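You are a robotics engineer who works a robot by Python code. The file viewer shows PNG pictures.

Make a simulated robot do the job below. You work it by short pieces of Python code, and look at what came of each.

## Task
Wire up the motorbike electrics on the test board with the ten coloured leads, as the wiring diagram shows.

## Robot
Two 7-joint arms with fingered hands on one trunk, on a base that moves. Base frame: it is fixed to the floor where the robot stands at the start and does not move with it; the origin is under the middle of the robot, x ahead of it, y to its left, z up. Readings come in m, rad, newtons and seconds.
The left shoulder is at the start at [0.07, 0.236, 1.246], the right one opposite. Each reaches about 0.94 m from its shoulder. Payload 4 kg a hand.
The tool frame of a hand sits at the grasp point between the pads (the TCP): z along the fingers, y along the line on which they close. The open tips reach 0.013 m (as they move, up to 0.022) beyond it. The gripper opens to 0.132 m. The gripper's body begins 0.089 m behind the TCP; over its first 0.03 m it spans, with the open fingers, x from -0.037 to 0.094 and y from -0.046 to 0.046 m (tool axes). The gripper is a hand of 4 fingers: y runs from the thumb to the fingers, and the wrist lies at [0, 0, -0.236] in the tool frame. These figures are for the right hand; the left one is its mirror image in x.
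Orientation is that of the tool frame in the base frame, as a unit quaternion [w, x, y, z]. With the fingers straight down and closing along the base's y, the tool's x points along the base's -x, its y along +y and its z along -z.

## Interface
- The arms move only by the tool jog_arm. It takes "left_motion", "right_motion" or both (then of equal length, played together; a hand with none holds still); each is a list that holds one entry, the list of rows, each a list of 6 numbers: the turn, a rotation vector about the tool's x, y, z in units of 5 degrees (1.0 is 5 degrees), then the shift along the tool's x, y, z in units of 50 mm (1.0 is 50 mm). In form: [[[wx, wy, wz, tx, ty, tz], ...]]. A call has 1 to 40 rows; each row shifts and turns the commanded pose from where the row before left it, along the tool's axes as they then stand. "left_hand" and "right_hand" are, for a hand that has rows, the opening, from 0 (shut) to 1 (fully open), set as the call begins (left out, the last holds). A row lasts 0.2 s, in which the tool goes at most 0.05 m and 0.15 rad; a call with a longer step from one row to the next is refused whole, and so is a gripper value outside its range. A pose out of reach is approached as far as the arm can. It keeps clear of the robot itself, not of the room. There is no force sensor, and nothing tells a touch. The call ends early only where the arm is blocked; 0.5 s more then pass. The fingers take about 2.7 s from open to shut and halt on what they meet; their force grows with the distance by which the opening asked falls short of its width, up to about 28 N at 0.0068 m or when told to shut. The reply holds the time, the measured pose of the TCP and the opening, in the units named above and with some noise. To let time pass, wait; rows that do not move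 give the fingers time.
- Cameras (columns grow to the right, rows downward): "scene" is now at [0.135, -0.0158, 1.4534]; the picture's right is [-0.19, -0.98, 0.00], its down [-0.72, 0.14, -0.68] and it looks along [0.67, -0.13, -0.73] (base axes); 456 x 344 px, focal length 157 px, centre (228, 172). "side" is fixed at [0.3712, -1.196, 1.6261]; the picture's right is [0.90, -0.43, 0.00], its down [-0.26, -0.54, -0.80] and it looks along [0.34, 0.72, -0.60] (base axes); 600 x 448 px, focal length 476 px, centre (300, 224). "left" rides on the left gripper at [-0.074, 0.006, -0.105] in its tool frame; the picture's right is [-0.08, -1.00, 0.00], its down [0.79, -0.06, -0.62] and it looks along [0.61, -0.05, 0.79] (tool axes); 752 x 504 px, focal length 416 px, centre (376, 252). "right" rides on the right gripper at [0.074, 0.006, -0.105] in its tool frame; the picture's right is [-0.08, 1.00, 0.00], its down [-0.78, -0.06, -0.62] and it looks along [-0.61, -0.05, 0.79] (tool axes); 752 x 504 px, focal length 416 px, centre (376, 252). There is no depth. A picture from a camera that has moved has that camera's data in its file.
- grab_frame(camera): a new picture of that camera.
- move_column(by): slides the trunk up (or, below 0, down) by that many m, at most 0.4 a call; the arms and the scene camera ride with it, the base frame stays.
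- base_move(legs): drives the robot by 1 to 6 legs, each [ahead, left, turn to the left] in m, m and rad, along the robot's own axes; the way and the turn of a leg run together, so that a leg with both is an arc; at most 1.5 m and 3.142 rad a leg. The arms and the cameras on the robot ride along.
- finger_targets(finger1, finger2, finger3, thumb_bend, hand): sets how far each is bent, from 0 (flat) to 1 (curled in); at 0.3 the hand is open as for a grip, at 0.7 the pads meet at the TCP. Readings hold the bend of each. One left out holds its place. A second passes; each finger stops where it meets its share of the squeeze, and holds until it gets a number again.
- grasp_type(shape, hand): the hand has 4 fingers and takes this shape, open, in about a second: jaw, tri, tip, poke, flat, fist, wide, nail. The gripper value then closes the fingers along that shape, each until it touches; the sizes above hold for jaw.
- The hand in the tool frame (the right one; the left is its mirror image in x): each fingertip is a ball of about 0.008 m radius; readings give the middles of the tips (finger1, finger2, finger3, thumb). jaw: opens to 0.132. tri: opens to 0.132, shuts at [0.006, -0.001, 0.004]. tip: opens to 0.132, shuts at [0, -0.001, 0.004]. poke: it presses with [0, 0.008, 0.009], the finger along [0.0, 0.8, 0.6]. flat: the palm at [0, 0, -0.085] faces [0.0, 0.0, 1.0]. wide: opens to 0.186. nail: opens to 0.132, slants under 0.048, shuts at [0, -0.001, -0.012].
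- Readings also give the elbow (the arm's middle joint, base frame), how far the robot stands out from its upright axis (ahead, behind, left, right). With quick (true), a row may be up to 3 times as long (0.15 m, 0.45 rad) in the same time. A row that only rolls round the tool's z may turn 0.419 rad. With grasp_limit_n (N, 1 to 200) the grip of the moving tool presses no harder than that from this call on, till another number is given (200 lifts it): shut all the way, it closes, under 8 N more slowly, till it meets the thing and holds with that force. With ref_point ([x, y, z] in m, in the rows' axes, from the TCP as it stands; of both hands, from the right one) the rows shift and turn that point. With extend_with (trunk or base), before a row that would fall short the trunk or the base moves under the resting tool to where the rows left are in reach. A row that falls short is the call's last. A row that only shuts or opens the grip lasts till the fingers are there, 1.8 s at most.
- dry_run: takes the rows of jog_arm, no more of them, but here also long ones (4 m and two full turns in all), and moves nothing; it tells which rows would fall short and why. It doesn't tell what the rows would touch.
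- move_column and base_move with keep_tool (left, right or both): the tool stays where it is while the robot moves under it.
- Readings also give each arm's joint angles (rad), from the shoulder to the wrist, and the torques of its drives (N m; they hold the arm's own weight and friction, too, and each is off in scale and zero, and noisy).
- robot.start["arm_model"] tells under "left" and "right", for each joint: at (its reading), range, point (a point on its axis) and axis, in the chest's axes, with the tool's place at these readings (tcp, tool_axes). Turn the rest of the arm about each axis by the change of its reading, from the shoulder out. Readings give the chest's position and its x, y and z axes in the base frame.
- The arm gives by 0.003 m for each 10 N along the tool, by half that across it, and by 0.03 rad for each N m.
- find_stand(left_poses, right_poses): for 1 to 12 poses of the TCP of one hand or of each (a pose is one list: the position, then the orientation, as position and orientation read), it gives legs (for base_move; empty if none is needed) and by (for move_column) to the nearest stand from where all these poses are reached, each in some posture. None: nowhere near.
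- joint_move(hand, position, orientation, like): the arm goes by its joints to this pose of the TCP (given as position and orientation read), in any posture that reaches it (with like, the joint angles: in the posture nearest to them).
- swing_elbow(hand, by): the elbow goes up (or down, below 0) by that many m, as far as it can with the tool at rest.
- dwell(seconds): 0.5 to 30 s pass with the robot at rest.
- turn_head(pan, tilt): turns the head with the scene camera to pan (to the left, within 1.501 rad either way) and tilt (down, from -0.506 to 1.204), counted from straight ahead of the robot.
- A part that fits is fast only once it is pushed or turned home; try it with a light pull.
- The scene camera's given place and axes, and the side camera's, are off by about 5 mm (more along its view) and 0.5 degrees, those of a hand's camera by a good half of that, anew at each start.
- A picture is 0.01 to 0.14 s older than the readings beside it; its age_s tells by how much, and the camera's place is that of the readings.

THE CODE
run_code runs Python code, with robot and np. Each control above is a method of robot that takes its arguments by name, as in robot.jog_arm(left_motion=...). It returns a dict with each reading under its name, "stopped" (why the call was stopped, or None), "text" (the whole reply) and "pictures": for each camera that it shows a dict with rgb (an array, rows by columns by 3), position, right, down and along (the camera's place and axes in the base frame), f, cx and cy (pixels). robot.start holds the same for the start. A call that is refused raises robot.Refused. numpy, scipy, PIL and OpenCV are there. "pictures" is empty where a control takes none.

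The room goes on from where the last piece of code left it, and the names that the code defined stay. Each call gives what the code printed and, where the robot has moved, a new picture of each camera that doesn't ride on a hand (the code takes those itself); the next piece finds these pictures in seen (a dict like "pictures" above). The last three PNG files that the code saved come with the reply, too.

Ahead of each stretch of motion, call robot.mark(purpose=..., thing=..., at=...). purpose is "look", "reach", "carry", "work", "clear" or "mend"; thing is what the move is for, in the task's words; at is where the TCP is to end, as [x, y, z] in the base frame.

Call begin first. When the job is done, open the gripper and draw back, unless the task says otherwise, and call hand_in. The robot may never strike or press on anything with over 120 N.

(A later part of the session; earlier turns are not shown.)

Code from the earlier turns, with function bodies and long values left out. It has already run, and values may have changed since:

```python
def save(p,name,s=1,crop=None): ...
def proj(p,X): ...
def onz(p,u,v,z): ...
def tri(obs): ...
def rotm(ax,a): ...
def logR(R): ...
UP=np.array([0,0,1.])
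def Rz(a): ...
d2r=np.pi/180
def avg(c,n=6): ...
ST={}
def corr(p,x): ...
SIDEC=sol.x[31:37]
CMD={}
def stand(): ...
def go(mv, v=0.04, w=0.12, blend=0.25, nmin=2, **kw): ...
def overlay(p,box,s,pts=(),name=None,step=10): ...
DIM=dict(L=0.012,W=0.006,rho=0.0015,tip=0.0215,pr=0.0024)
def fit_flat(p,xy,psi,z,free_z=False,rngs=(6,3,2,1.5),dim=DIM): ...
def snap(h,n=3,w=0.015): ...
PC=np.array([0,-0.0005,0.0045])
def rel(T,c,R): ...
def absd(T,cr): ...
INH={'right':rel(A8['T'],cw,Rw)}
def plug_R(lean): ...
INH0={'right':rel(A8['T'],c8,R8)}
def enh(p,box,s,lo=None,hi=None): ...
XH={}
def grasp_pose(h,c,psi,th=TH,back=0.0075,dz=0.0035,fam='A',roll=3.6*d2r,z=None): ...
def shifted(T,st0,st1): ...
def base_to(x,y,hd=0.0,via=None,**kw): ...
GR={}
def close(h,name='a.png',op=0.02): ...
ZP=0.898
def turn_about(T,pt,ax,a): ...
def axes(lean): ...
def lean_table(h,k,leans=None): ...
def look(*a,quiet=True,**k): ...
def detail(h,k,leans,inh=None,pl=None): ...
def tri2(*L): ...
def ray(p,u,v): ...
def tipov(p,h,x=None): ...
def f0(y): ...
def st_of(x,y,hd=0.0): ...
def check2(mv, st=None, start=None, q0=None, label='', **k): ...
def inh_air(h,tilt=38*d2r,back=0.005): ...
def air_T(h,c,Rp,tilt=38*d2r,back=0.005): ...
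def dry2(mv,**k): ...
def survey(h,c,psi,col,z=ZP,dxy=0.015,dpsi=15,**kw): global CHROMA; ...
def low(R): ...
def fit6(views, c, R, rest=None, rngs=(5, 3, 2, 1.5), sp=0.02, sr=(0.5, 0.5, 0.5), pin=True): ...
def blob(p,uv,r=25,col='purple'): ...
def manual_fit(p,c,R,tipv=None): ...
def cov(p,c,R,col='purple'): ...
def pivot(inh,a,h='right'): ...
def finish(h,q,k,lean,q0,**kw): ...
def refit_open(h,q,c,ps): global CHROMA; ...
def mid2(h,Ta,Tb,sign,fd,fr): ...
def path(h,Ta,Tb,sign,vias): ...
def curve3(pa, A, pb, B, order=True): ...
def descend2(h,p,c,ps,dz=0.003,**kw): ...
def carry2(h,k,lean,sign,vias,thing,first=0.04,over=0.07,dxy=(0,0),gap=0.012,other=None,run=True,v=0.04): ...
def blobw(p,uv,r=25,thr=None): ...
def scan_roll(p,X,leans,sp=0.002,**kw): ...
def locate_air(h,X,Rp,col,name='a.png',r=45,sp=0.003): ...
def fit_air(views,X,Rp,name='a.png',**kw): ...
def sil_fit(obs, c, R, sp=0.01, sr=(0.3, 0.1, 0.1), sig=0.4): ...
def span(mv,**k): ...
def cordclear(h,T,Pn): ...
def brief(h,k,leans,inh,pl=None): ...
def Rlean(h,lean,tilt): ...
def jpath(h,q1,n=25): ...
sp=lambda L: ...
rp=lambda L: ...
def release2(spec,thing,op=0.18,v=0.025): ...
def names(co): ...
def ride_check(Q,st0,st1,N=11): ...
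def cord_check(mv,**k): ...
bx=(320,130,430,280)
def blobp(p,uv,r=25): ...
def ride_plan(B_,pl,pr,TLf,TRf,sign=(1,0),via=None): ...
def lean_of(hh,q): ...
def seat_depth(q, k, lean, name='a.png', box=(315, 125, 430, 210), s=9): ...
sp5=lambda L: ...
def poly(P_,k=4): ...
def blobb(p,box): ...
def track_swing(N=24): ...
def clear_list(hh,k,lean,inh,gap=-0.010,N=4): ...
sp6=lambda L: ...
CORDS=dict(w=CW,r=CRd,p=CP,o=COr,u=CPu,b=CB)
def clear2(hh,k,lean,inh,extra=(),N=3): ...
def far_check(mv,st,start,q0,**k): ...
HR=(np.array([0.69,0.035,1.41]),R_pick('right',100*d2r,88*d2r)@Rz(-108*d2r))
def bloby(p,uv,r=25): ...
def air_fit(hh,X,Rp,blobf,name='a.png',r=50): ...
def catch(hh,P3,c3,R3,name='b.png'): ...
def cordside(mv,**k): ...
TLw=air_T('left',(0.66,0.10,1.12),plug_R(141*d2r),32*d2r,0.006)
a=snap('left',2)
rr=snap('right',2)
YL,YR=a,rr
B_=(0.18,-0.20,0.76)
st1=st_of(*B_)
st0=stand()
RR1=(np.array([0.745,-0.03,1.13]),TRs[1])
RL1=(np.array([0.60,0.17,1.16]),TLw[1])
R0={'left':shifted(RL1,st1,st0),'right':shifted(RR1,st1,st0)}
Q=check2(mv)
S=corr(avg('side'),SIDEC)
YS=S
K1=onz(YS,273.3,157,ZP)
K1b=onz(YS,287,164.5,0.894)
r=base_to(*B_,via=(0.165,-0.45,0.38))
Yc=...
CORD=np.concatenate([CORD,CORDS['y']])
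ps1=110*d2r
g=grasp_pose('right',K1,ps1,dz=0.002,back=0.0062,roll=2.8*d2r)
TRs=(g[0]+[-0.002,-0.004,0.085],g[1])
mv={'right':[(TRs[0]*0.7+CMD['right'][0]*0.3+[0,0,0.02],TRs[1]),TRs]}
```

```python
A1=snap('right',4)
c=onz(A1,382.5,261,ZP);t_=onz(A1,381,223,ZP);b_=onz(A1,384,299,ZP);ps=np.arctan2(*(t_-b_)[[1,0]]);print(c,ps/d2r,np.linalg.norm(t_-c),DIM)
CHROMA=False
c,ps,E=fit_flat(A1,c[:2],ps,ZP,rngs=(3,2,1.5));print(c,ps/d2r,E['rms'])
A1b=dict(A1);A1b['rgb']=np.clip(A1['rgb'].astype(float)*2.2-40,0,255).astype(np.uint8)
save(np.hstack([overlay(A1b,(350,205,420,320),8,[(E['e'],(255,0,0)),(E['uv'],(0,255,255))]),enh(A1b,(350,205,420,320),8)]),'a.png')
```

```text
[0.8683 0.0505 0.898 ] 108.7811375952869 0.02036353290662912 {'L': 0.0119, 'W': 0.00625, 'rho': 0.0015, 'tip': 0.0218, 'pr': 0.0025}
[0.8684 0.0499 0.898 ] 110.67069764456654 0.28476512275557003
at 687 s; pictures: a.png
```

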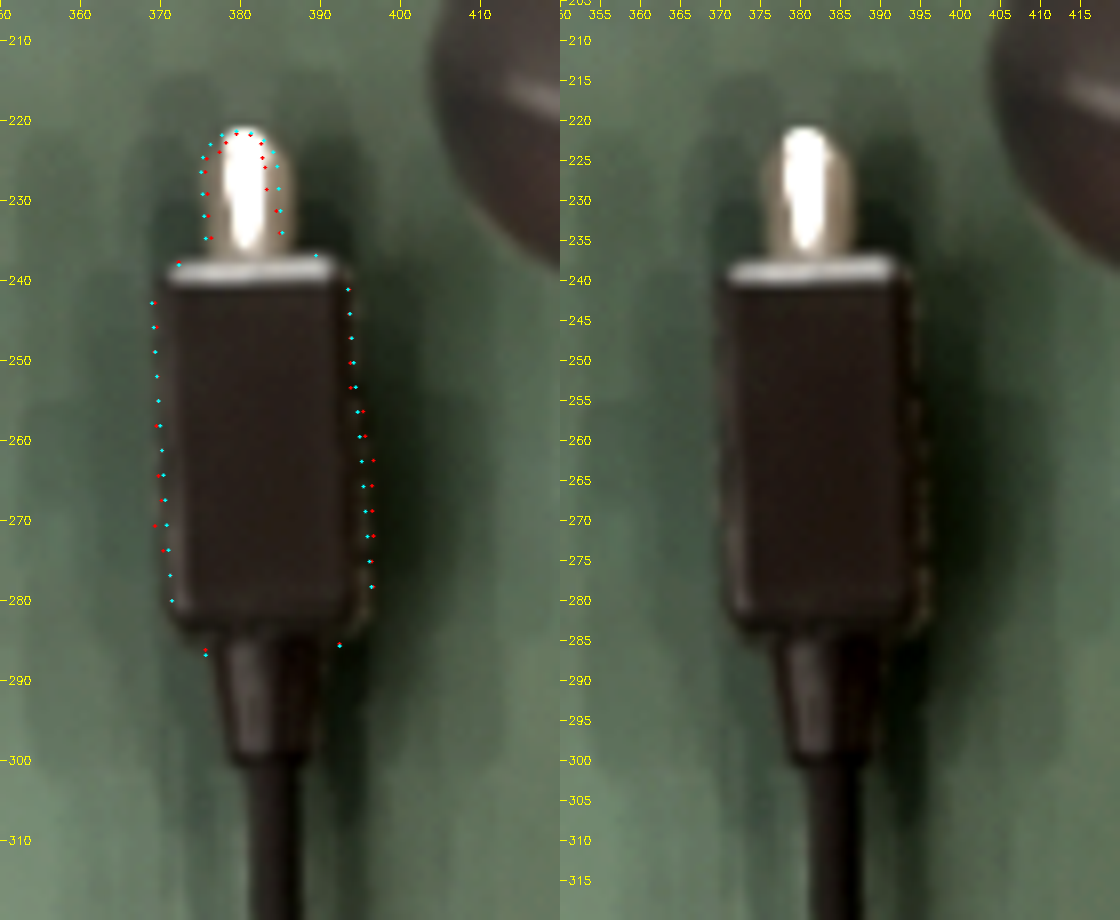

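```python
ps=109.5*d2r
q,d,rms=descend2('right',A1,c,ps,dz=0.002,back=0.0062,roll=2.8*d2r)
print(rms,ST['right_joint torques'],np.round((q['T'][0]-q['cmd'][0])*1000,1),np.round(q['tips'],4))
```

```text
right 7 rows; err mm [ 1.4 -0.8  1.8] deg [ 0.2   0.39 -0.09] q [1.042, 0.86, -1.47, 0.932, -0.63, 0.663, 2.162]
  at [1.4 0.7 1.3] tau [16.61, 6.25, 5.67, -0.25, 0.55, -0.06, -0.05]
  open fit [0.8677 0.0485 0.898 ] 109.9 0.21 size z 0.9016
  pinch in plug frame mm [-5.  -2.7  3.4]
0.21139122637970081 [16.61, 6.25, 5.67, -0.25, 0.55, -0.06, -0.05] [ 1.4 -0.5  2.1] [[ 0.0228  0.1032 -0.013 ]
 [ 0.0005  0.0186  0.0053]
 [-0.0231  0.1016 -0.0109]
 [-0.0004 -0.0186  0.0028]]
at 689 s; pictures: scene, side, b.png
```

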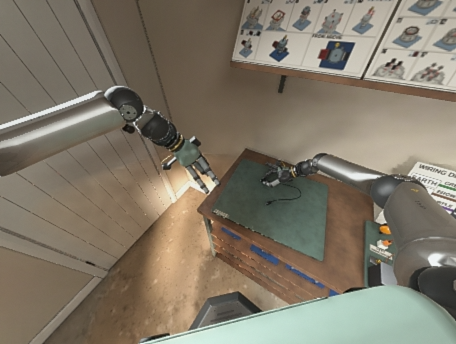

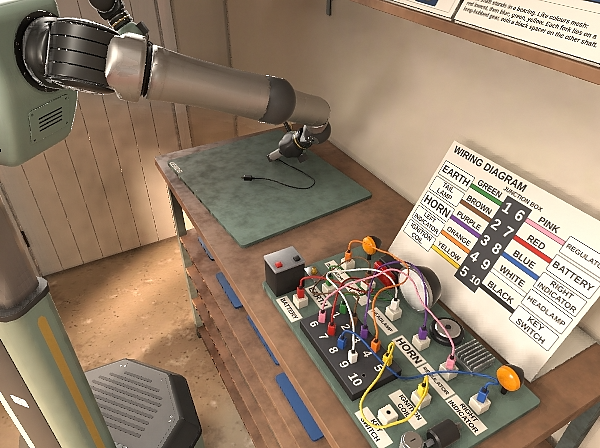

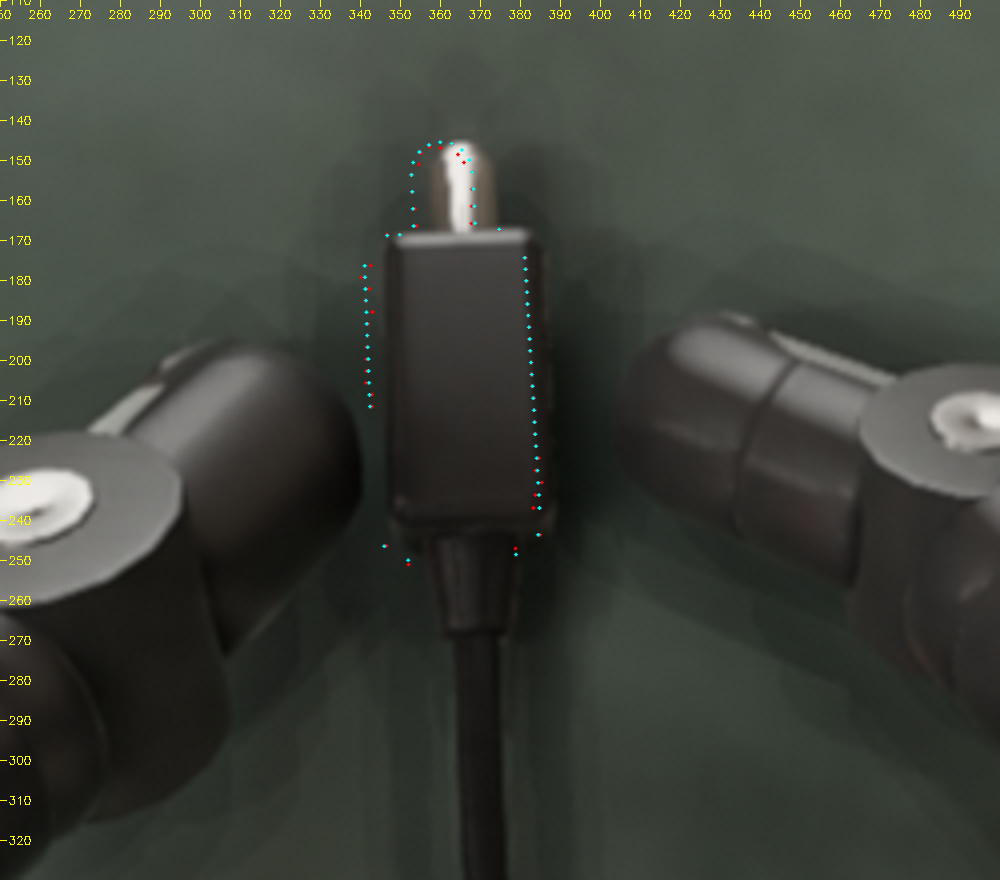

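```python
q=snap('right',3)
def bright(p,g=2.2,o=40):
    b=dict(p);b['rgb']=np.clip(p['rgb'].astype(float)*g-o,0,255).astype(np.uint8);return b
c1=onz(q,367.3,206,ZP);c1,ps_,E=fit_flat(q,c1[:2],ps,ZP,rngs=(2,1.5));print(c1,ps_/d2r,E['rms'])
tw=q['tips']@q['T'][1].T+q['T'][0];print('tip heights over mat',np.round((tw[:,2]-0.892)*1000,1))
save(np.hstack([overlay(bright(q),bx,6,[(E['e'],(255,0,0)),(E['uv'],(0,255,255))]),enh(bright(q),bx,6)]),'a.png')
```

```text
[0.8683 0.0506 0.898 ] 108.26630353886488 0.368132993540873
tip heights over mat [42.9 10.1  6.2  9.3]
at 689 s; pictures: a.png
```

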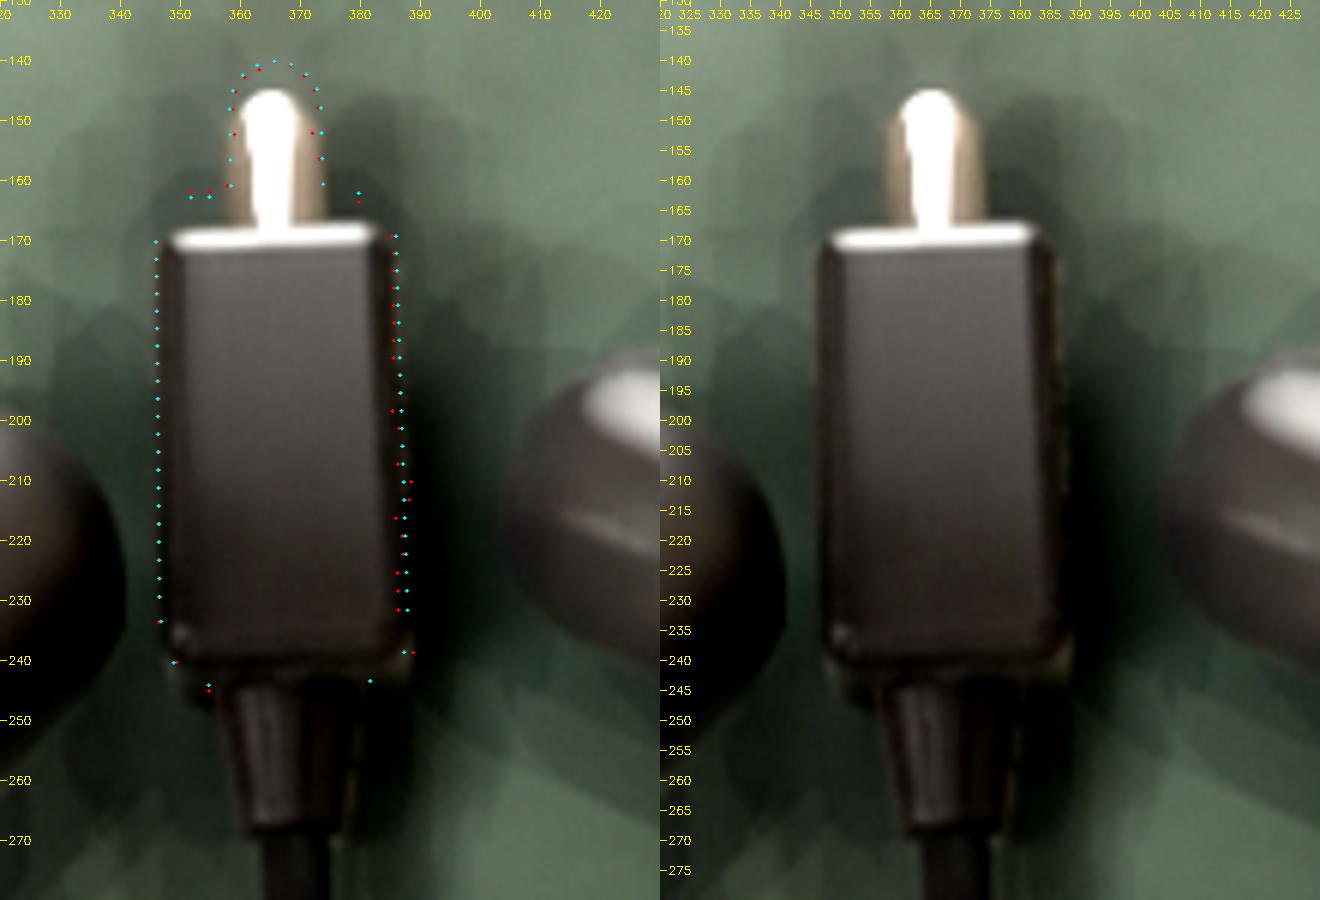

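```python
dv_=np.array([np.cos(ps),np.sin(ps),0]);c=c1-0.0016*dv_;ps=108.8*d2r
go({'right':[(CMD['right'][0]+[0,0,-0.0015]-0.001*dv_+0.0008*np.cross(UP,dv_),CMD['right'][1])]},v=0.005)
q=snap('right',3)
c2,ps_,E=fit_flat(q,c[:2],ps,ZP,rngs=(2,1.5));print(c,c2,ps_/d2r,E['rms'])
INH0['right']=INH['right']=rel(q['T'],c2,Rz(ps_));XH.pop('right',None);c0,R0_=INH0['right'];print('pinch',np.round(R0_.T@(PC-c0)*1000,1),ST['right_joint torques']);GR['right']=(q,E)
save(np.hstack([overlay(bright(q),bx,6,[(E['e'],(255,0,0)),(E['uv'],(0,255,255))]),enh(bright(q),bx,6)]),'a.png')
```

```text
right 2 rows; err mm [1.7 0.3 3.3] deg [ 0.47  0.51 -0.04] q [1.04, 0.859, -1.47, 0.927, -0.63, 0.667, 2.162]
[0.8689 0.0491 0.898 ] [0.8691 0.0489 0.898 ] 109.02180342242548 0.3486930324806881
pinch [-5.  -1.3  3.2] [15.3, 5.81, 4.28, -0.6, 0.11, -0.44, -0.18]
at 690 s; pictures: scene, side, a.png
```

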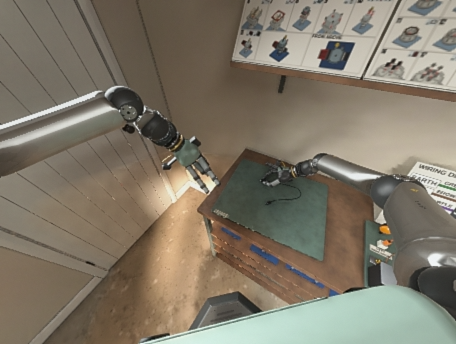

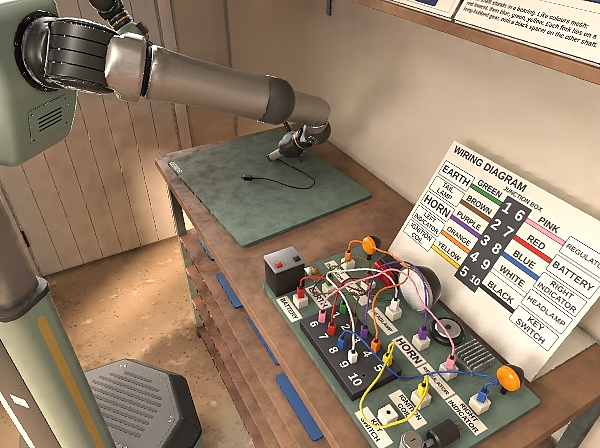

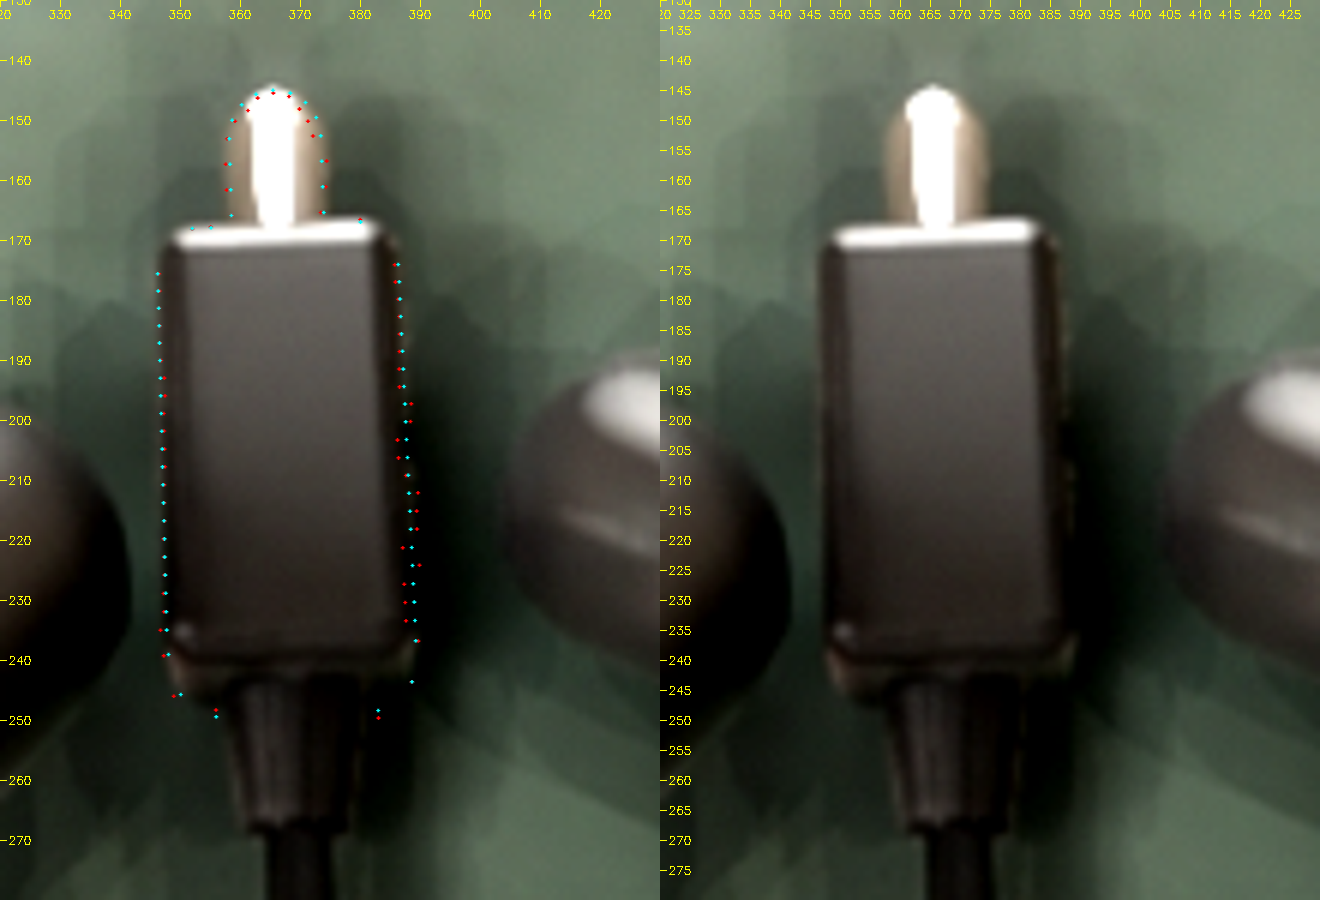

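```python
q=close('right');save(np.hstack([enh(bright(q),bx,6)]),'b.png')
```

```text
closed: open 0.0105 [ 0.2 -0.7 -0.   0.  -0.   7.2] rms 0.50 bias -0.13
at 691 s; pictures: scene, side, a.png, b.png
```

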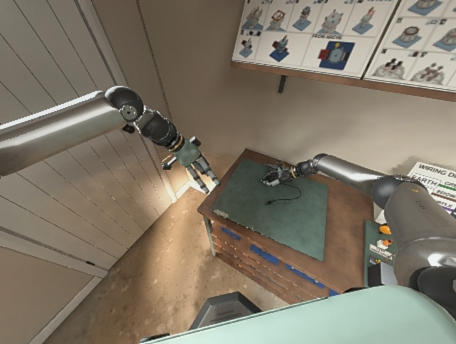

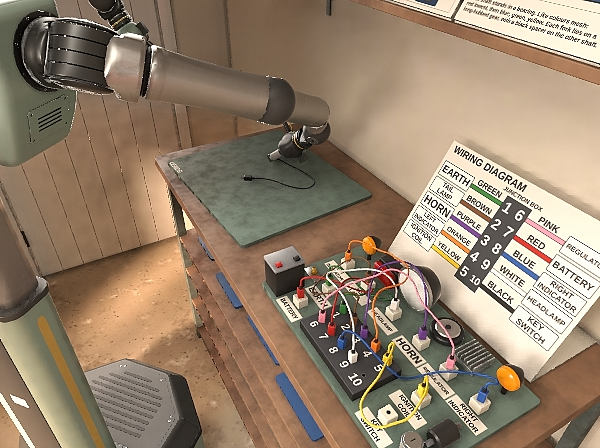

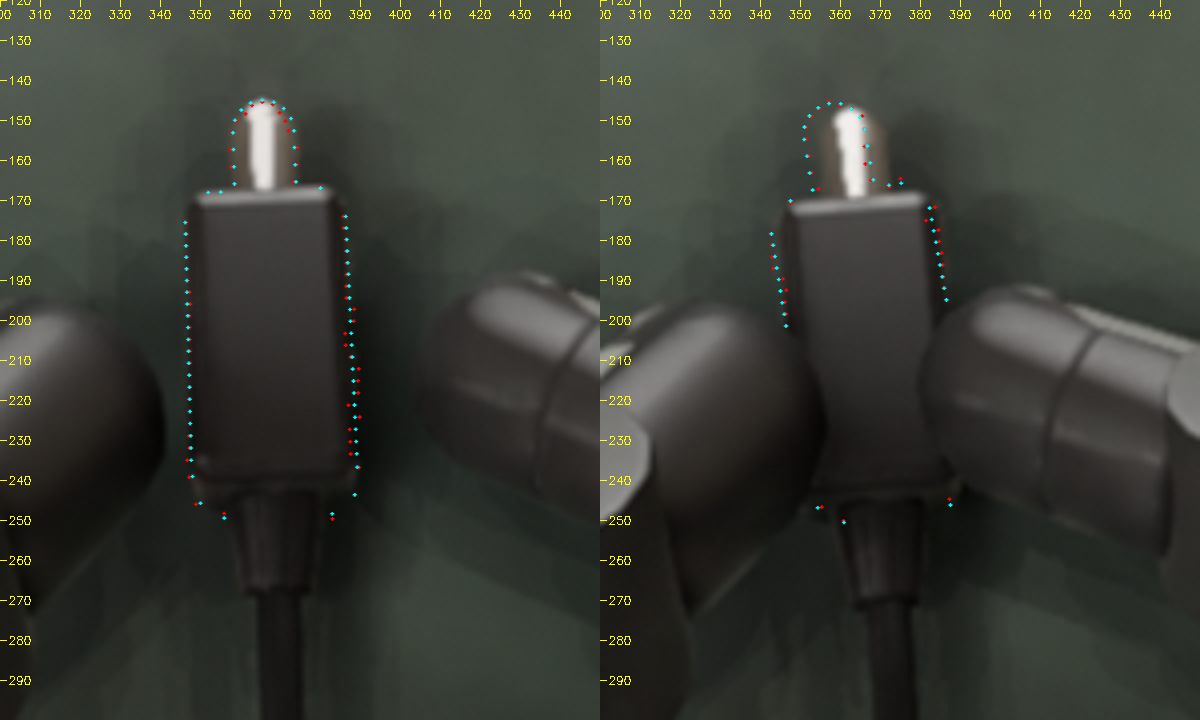

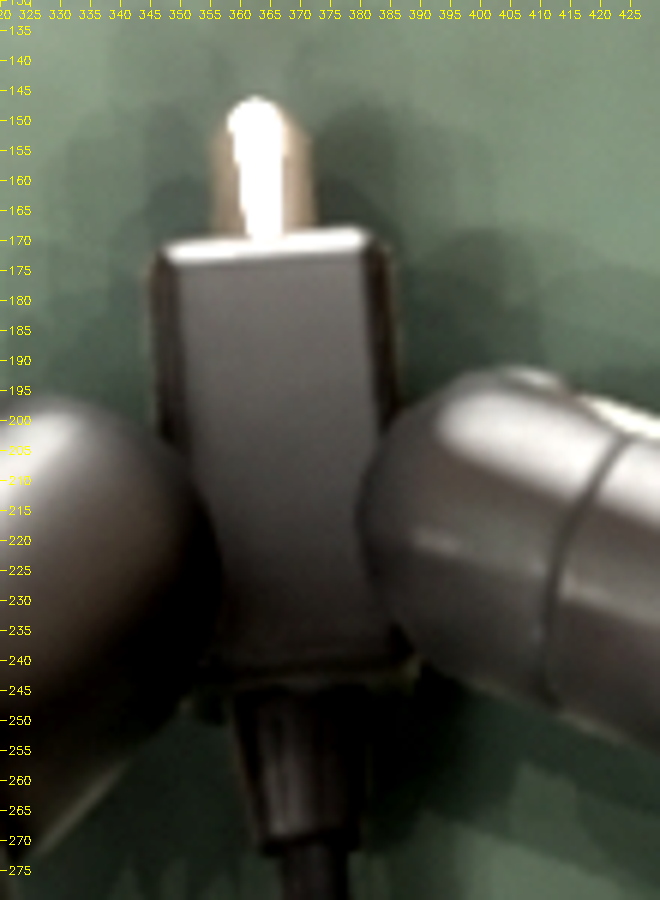

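```python
robot.mark(purpose='carry',thing='black lead',at=[0.715,-0.012,1.41])
go({'right':[(CMD['right'][0]+[0,0,0.015],CMD['right'][1]),(CMD['right'][0]+[-0.008,-0.012,0.055],CMD['right'][1])]},v=0.009)
q2=snap('right',3);print(ST['right_opening'])
save(np.hstack([enh(bright(q),bx,6),enh(bright(q2),bx,6)]),'a.png');save(q2['rgb'],'b.png')
```

```text
right 8 rows; err mm [ 1.2 -1.1 -1.7] deg [ 0.29 -0.11 -0.15] q [1.058, 1.007, -1.393, 1.171, -0.688, 0.569, 2.213]
0.0097
at 693 s; pictures: scene, side, a.png, b.png
```

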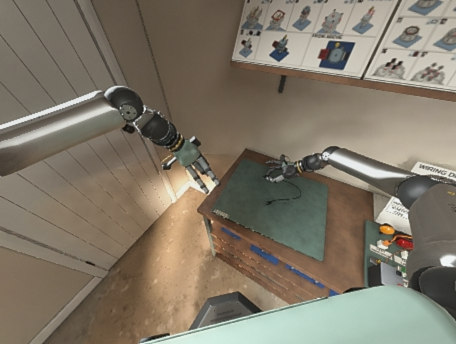

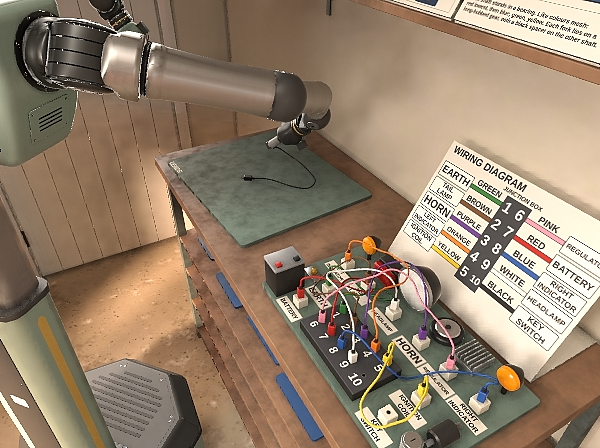

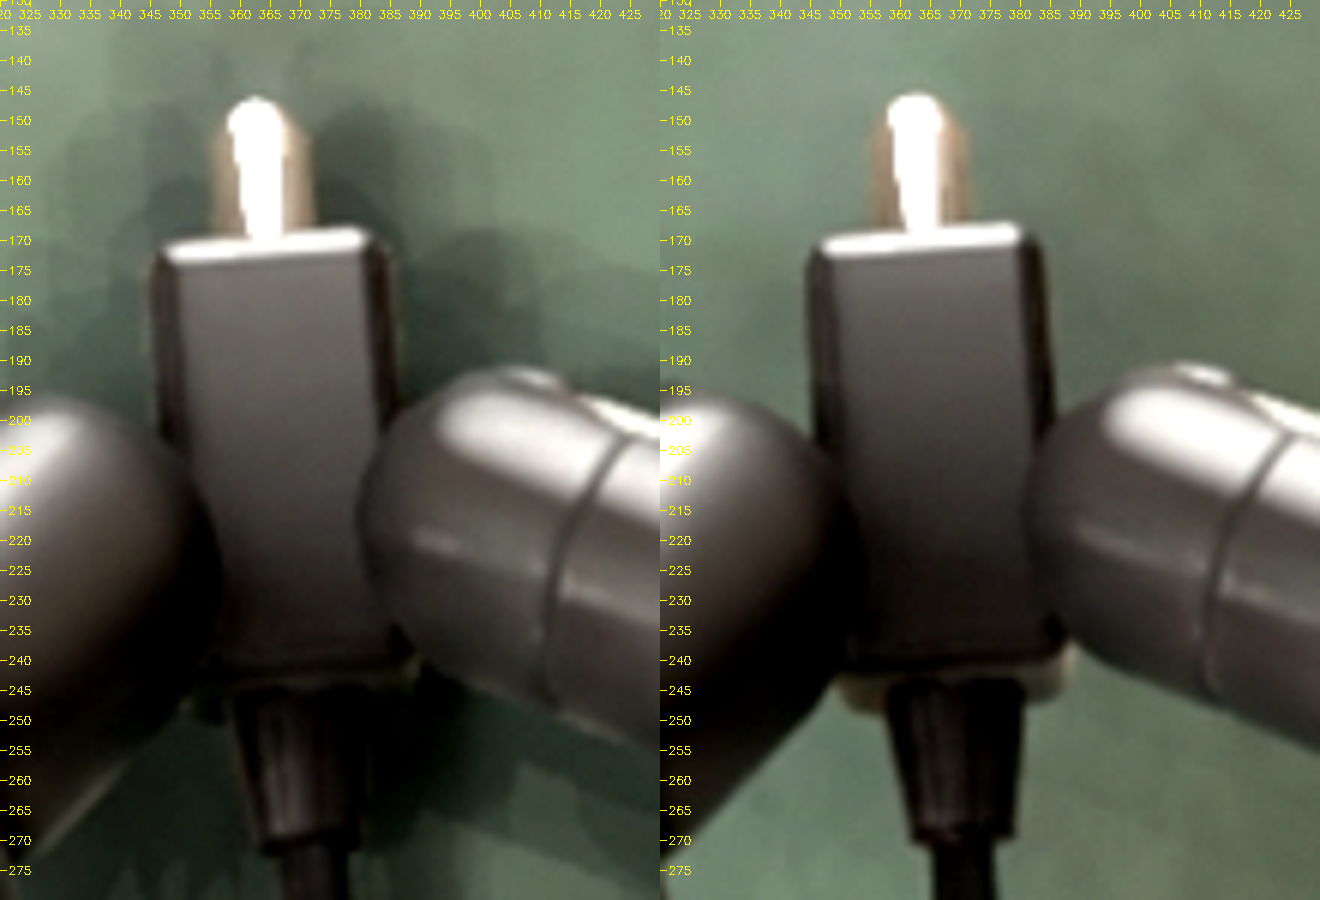

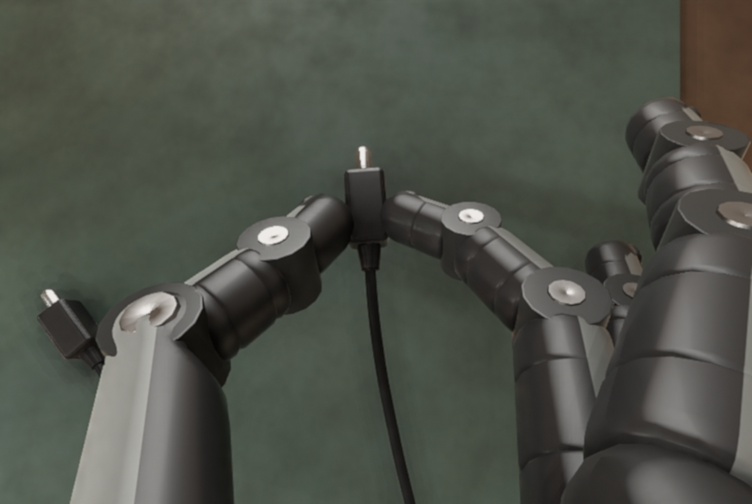

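```python
c_,R_=absd(q2['T'],INH0['right'])
obs=[(q2,'p',(362.7,146.0),93),(q2,'p',(355.3,157),183),(q2,'p',(371.2,156),3),(q2,'f',(364,167.9),93),(q2,'f',(344.4,175),183),(q2,'f',(384.1,173),3),(q2,'r',(389,240),3),(q2,'r',(356,248.8),273),(q2,'r',(382,247.2),273)]
c2,R2=sil_fit(obs,c_,R_,sp=0.0012,sr=(0.05,0.01,0.1))
c0,R0_=rel(q2['T'],c2,R2);print('pinch',np.round(R0_.T@(PC-c0)*1000,1),'rot',np.round(logR(R_.T@R2)/d2r,1))
INH0['right']=INH['right']=(c0,R0_);XH['right']=np.zeros(6)
K2=onz(q2,67,329,ZP);print(K2)
HB=(np.array([K2[0]-0.03,K2[1]+0.018,1.41]),HR[1]);T=CMD['right']
mv={'right':[(np.array([0.80,0.01,1.08]),mid2('right',T,HB,-1,0.45,0.45)),(np.array([HB[0][0]+0.003,HB[0][1],1.21]),mid2('right',T,HB,-1,0.95,0.95)),(np.array([HB[0][0],HB[0][1],1.27]),HB[1]),HB]}
Q=check2(mv,v=0.02,w=0.10);print(HB[0])
```

```text
at [0.86   0.0358 0.9462] axis [-0.348  0.938 -0.011] face 74.7 res [ 0.3 -0.4 -0.5  0.1 -0.2 -0.  -0.1  0.1  0.3] sd [0.1 0.2 0.6 1.5 0.5 0.4]
pinch [-5.7 -1.5  4.9] rot [1.  0.1 1.4]
[ 0.7502 -0.0357  0.898 ]
 right 30 rows err 0.0000 margin 0.31 room 0.065 mat @1 end 0.120 shelf q [ 1.06  1.77 -1.    2.2   0.02  0.52  1.38]
   arm-arm 0.203 @18 end 0.258
[ 0.7202 -0.0177  1.41  ]
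at 693 s; pictures: none, as the robot has not moved
```

```python
c0=c0+R0_[:,2]*0.0006;INH0['right']=INH['right']=(c0,R0_)
robot.mark(purpose='carry',thing='black lead',at=[round(float(x),3) for x in HB[0]])
go({'right':mv['right'][:3]},v=0.02,w=0.10)
q3=snap('right',2);a=snap('left');save(np.hstack([enh(bright(q2),bx,6),enh(q3,bx,6)]),'a.png');save(a['rgb'],'b.png')
```

```text
right 23 rows; err mm [ 1.8 -1.3 -3.1] deg [0.14 0.21 0.06] q [0.883, 1.705, -1.278, 2.164, 0.258, 0.513, 1.075]
at 698 s; pictures: scene, side, a.png, b.png
```

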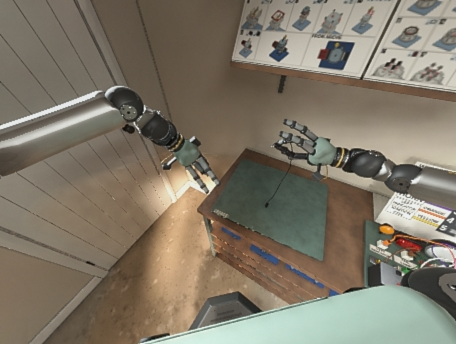

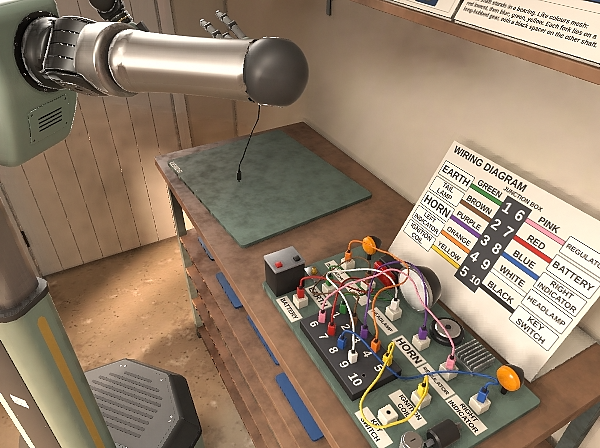

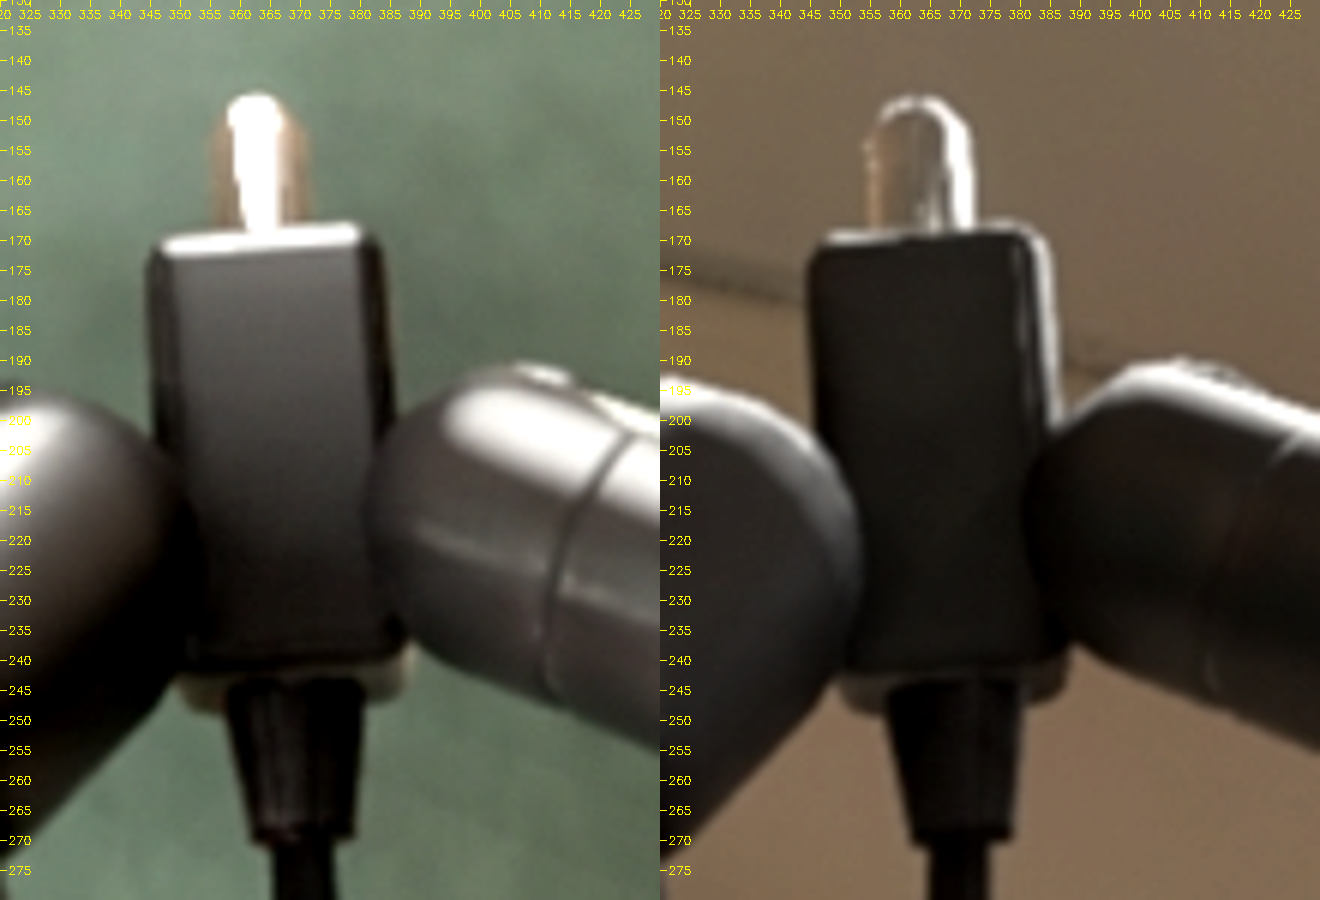

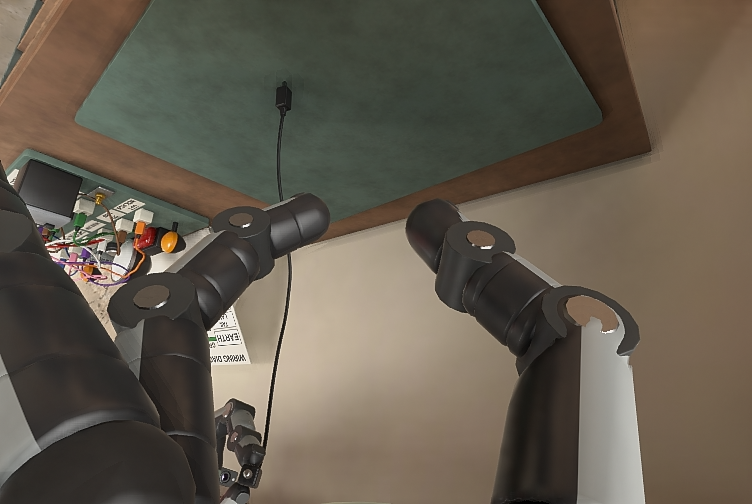

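```python
S=corr(avg('side'),SIDEC);X,e=tri([(S,239,176),(a,284,98)])[:2];print(X,e);print(onz(a,285,82,0.892))
cr,Rr=absd(CMD['right'],INH['right']);print('boot end',cr-Rr[:,0]*0.02,'hang approx',cr-Rr[:,0]*0.04)
save(enh(S,(215,95,285,195),9),'a.png')
```

```text
[ 0.7215 -0.0318  0.9132] [array([ 0.3, -0.3]), array([-0.7, -1. ])]
[ 0.7223 -0.0336  0.892 ]
boot end [ 0.7331 -0.0194  1.272 ] hang approx [ 0.7475 -0.0323  1.2767]
at 699 s; pictures: a.png
```

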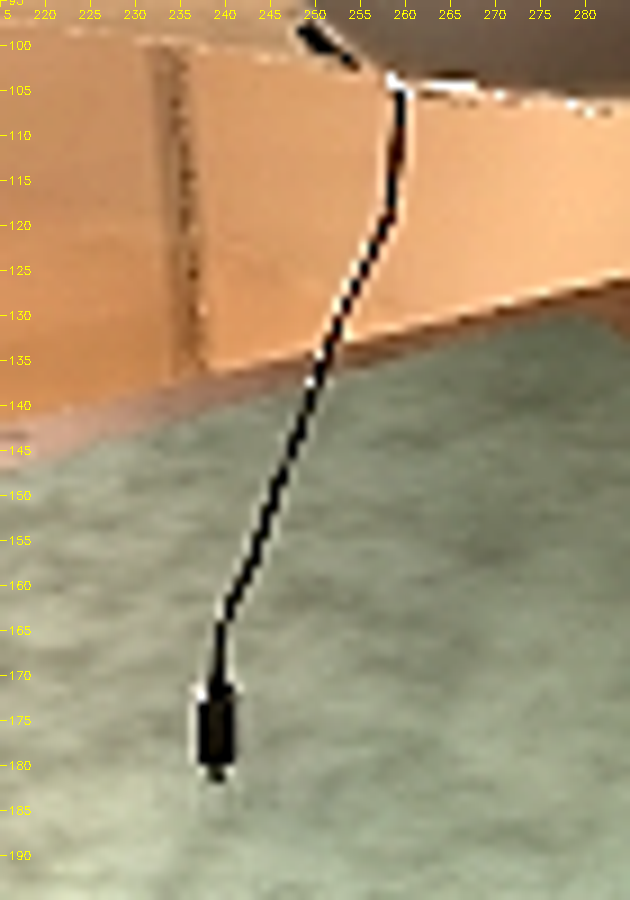

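```python
T=CMD['right'];HB=(np.array([T[0][0]-0.029,T[0][1]+0.003,1.41]),HR[1])
go({'right':[(np.array([HB[0][0],HB[0][1],T[0][2]+0.001]),HR[1]),(np.array([HB[0][0],HB[0][1],T[0][2]+0.03]),HR[1])]},v=0.007,blend=0.15)
go({'right':[HB]},v=0.02)
import time
fr=[]
for i in range(4):
    fr.append(snap('left'));time.sleep(0.25)
q3=snap('right');save(np.hstack([f['rgb'][100:330,200:400] for f in fr]),'a.png');save(enh(q3,bx,4),'b.png');save(fr[-1]['rgb'],'c.png')
```

```text
right 10 rows; err mm [ 1.  -1.7 -0.6] deg [ 0.16  0.21 -0.1 ] q [0.998, 1.763, -1.309, 2.281, 0.208, 0.445, 1.114]
right 8 rows; err mm [ 1.7 -1.7 -0.7] deg [0.14 0.21 0.06] q [1.134, 1.801, -1.052, 2.293, 0.026, 0.454, 1.391]
at 704 s; pictures: scene, side, a.png, b.png, c.png
```

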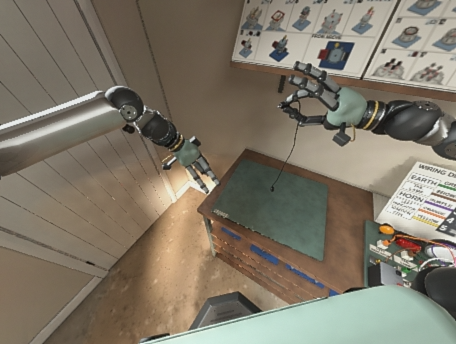

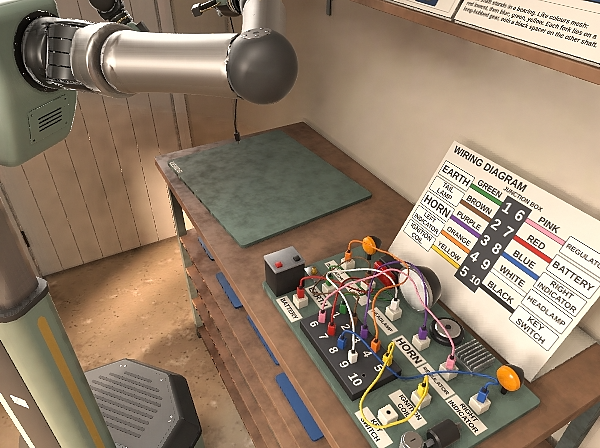

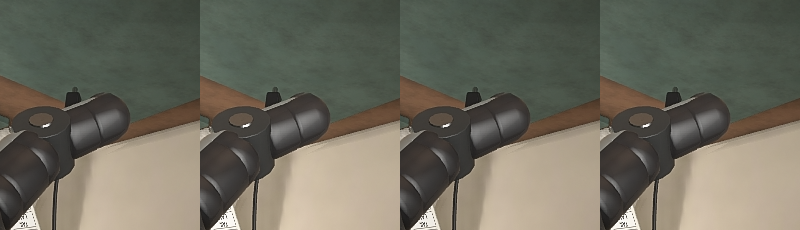

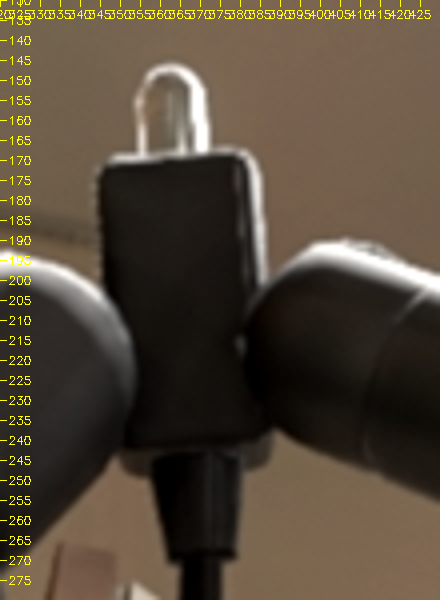

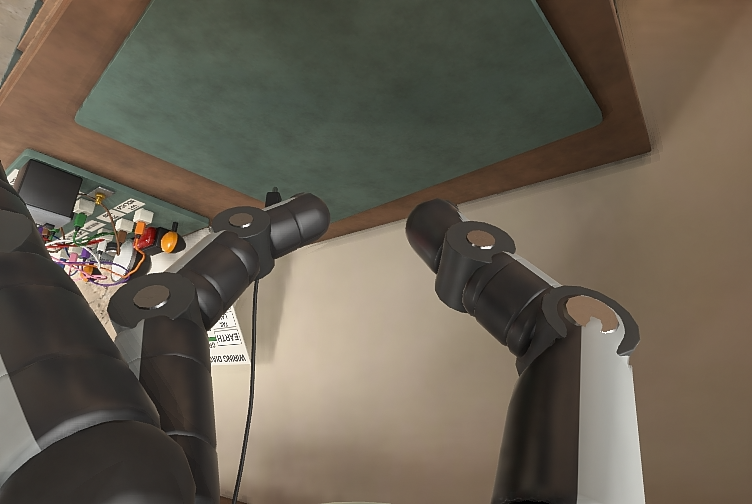

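```python
S=corr(avg('side'),SIDEC);a=snap('left',4);save(np.hstack([enh(S,(220,115,255,155),16),enh(bright(a,1.8,20),(255,175,295,215),16)]),'a.png')
```

```text
at 704 s; pictures: a.png
```

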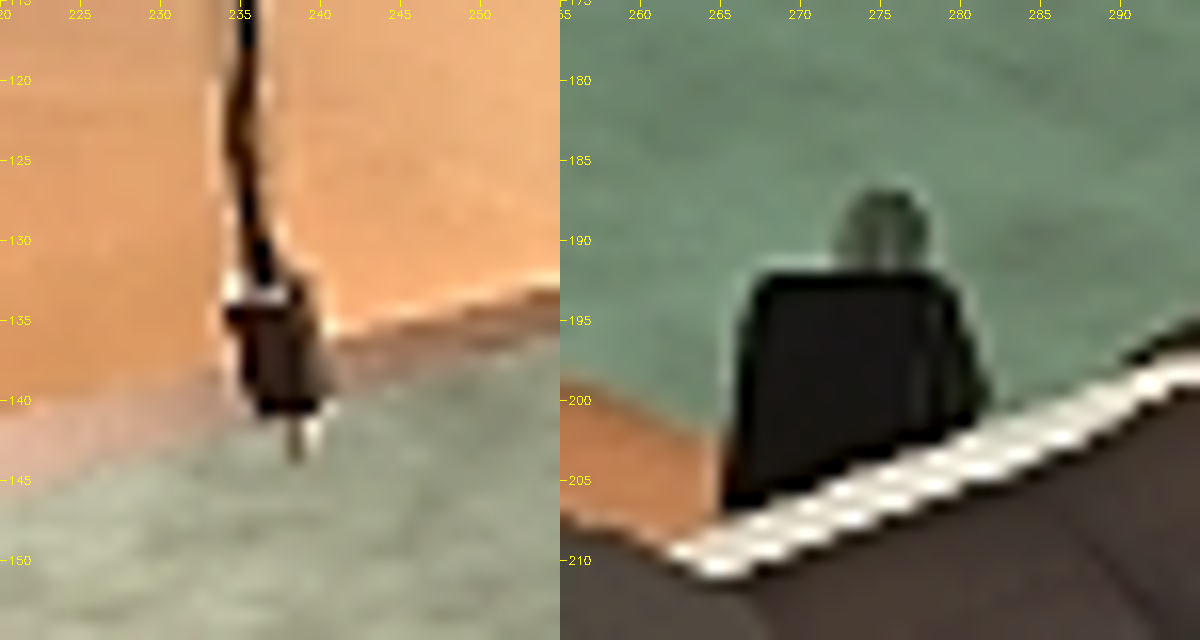

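```python
Xt,e=tri([(S,238.8,143.0),(a,275.3,189.3)])[:2];print(Xt,e)
L=147*d2r;hv,sv=axes(L);Rp=rotm(sv,5*d2r)@plug_R(L);print(Rp[:,0])
X=Xt-Rp[:,0]*(DIM['tip']-DIM['pr']);print(X)
for ti in(32,36,40):
    inh=inh_air('left',ti*d2r,0.006);print(ti)
    for ln in(70,90,110,130,150,170,190):clear2('left','KEY',ln,inh,extra=['J10'])
for ln in(200,215,230,250,270,285):clear2('right','J10',ln,INH['right'])
```

```text
[ 0.7287 -0.0329  1.0186] [array([ 0.1, -0.2]), array([-0.4, -0.6])]
[ 0.0731 -0.0475 -0.9962]
[ 0.7273 -0.032   1.0378]
32
  l KEY 70 [(13, 'rCOIL', 'thumb'), (18, 'jbox', 'idle'), (19, 'pCOIL', 'thumb')] {'y': -1}
  l KEY 90 [(20, 'rCOIL', 'thumb'), (21, 'pCOIL', 'thumb'), (24, 'rJ9', 'cam')] {'w': -1, 'y': -8}
  l KEY 110 [(29, 'pCOIL', 'thumb'), (30, 'table', 'idle'), (31, 'board', 'f2')] {'y': -7}
  l KEY 130 [(25, 'key', 'f2'), (26, 'rJ10', 'thumb'), (30, 'pJ10', 'thumb')] {'y': -8}
  l KEY 150 [(7, 'key', 'idle'), (19, 'rJ10', 'thumb'), (23, 'board', 'idle')] {'y': -10}
  l KEY 170 [(4, 'key', 'idle'), (20, 'board', 'idle'), (23, 'rJ10', 'thumb')] {'y': -9}
  l KEY 190 [(-11, 'key', 'idle'), (6, 'coil', 'idle'), (20, 'board', 'idle')] {'y': -11}
36
  l KEY 70 [(11, 'rCOIL', 'thumb'), (13, 'rJ4', 'cam'), (16, 'jbox', 'idle')] {'o': -4, 'y': 1}
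  l KEY 90 [(16, 'rJ8', 'cam'), (17, 'rJ9', 'cam'), (20, 'rCOIL', 'thumb')] {'w': -10, 'b': -5, 'y': -6}
  l KEY 110 [(28, 'table', 'idle'), (29, 'pCOIL', 'thumb'), (30, 'rJ5', 'thumb')] {'y': -8}
  l KEY 130 [(22, 'rJ10', 'thumb'), (25, 'key', 'f2'), (27, 'pJ10', 'thumb')] {'y': -9}
  l KEY 150 [(8, 'key', 'idle'), (17, 'rJ10', 'thumb'), (22, 'board', 'idle')] {'y': -9}
  l KEY 170 [(5, 'key', 'idle'), (18, 'board', 'idle'), (23, 'rJ10', 'thumb')] {'y': -12}
  l KEY 190 [(-12, 'key', 'idle'), (7, 'coil', 'idle'), (18, 'board', 'idle')] {'y': -12}
40
  l KEY 70 [(5, 'rJ4', 'cam'), (10, 'rCOIL', 'thumb'), (11, 'rJ3', 'cam')] {'o': -13}
  l KEY 90 [(6, 'rJ8', 'cam'), (11, 'rJ9', 'cam'), (16, 'pJ8', 'cam')] {'w': -14, 'b': -13, 'y': -4}
  l KEY 110 [(27, 'table', 'idle'), (28, 'rJ5', 'thumb'), (29, 'pCOIL', 'thumb')] {'y': -8}
  l KEY 130 [(19, 'rJ10', 'thumb'), (24, 'pJ10', 'thumb'), (25, 'key', 'f2')] {'y': -10}
  l KEY 150 [(10, 'key', 'idle'), (14, 'rJ10', 'thumb'), (20, 'board', 'idle')] {'y': -8}
  l KEY 170 [(7, 'key', 'idle'), (17, 'board', 'idle'), (23, 'rJ10', 'thumb')] {'y': -9}
  l KEY 190 [(-12, 'key', 'idle'), (9, 'coil', 'idle'), (17, 'board', 'idle')] {'y': -12}
  r J10 200 [(1, 'jbox', 'idle'), (4, 'pJ9', 'f2'), (5, 'pJ8', 'idle')] {'y': -11}
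  r J10 215 [(9, 'jbox', 'thumb'), (9, 'pJ9', 'f2'), (15, 'rJ9', 'f2')] {'y': -6}
  r J10 230 [(9, 'jbox', 'thumb'), (14, 'pJ9', 'f2'), (20, 'rJ9', 'f2')] {'y': -2}
  r J10 250 [(9, 'jbox', 'thumb'), (17, 'pJ5', 'thumb'), (21, 'pJ9', 'f2')] {'y': -8}
  r J10 270 [(7, 'pJ5', 'thumb'), (9, 'jbox', 'thumb'), (11, 'rJ5', 'thumb')] {'b': -2, 'y': -6}
  r J10 285 [(1, 'rJ5', 'thumb'), (3, 'pJ5', 'thumb'), (9, 'jbox', 'thumb')] {'b': -8, 'y': -8}
at 704 s; pictures: none, as the robot has not moved
```

```python
TI=32*d2r;Tc=air_T('left',X,Rp,TI,0.006);Tp=(Tc[0]+0.035*hv+[0,0,0.004],Tc[1])
mv={'left':[(Tp[0]+0.05*hv+[0,0,0.03],Tp[1]),Tp]}
check2({'left':mv['left']+[Tc]})
robot.mark(purpose='reach',thing='black lead, hanging plug',at=[round(float(x),3) for x in Tc[0]])
go(mv,v=0.03)
a=snap('left',3);print(proj(a,X));save(enh(bright(a,1.8,20),(310,140,440,290),7),'a.png')
fr=[]
for i in range(4):
    fr.append(snap('left'));time.sleep(0.2)
save(np.hstack([enh(f,(340,150,410,260),5) for f in fr]),'b.png')
```

```text
left 9 rows err 0.0000 margin 0.36 room 0.135 mat @7 end 0.133 mat q [ 1.49 -0.04 -1.72  1.43 -0.77 -0.12  0.06]
   arm-arm 0.125 @8 end 0.125
left 11 rows; err mm [ 0.1 -1.  -0.4] deg [ 0.17  0.19 -0.3 ] q [1.419, 0.073, -1.6, 1.557, -0.874, -0.201, 0.007]
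[369.8603 229.3901]
at 707 s; pictures: scene, side, a.png, b.png
```

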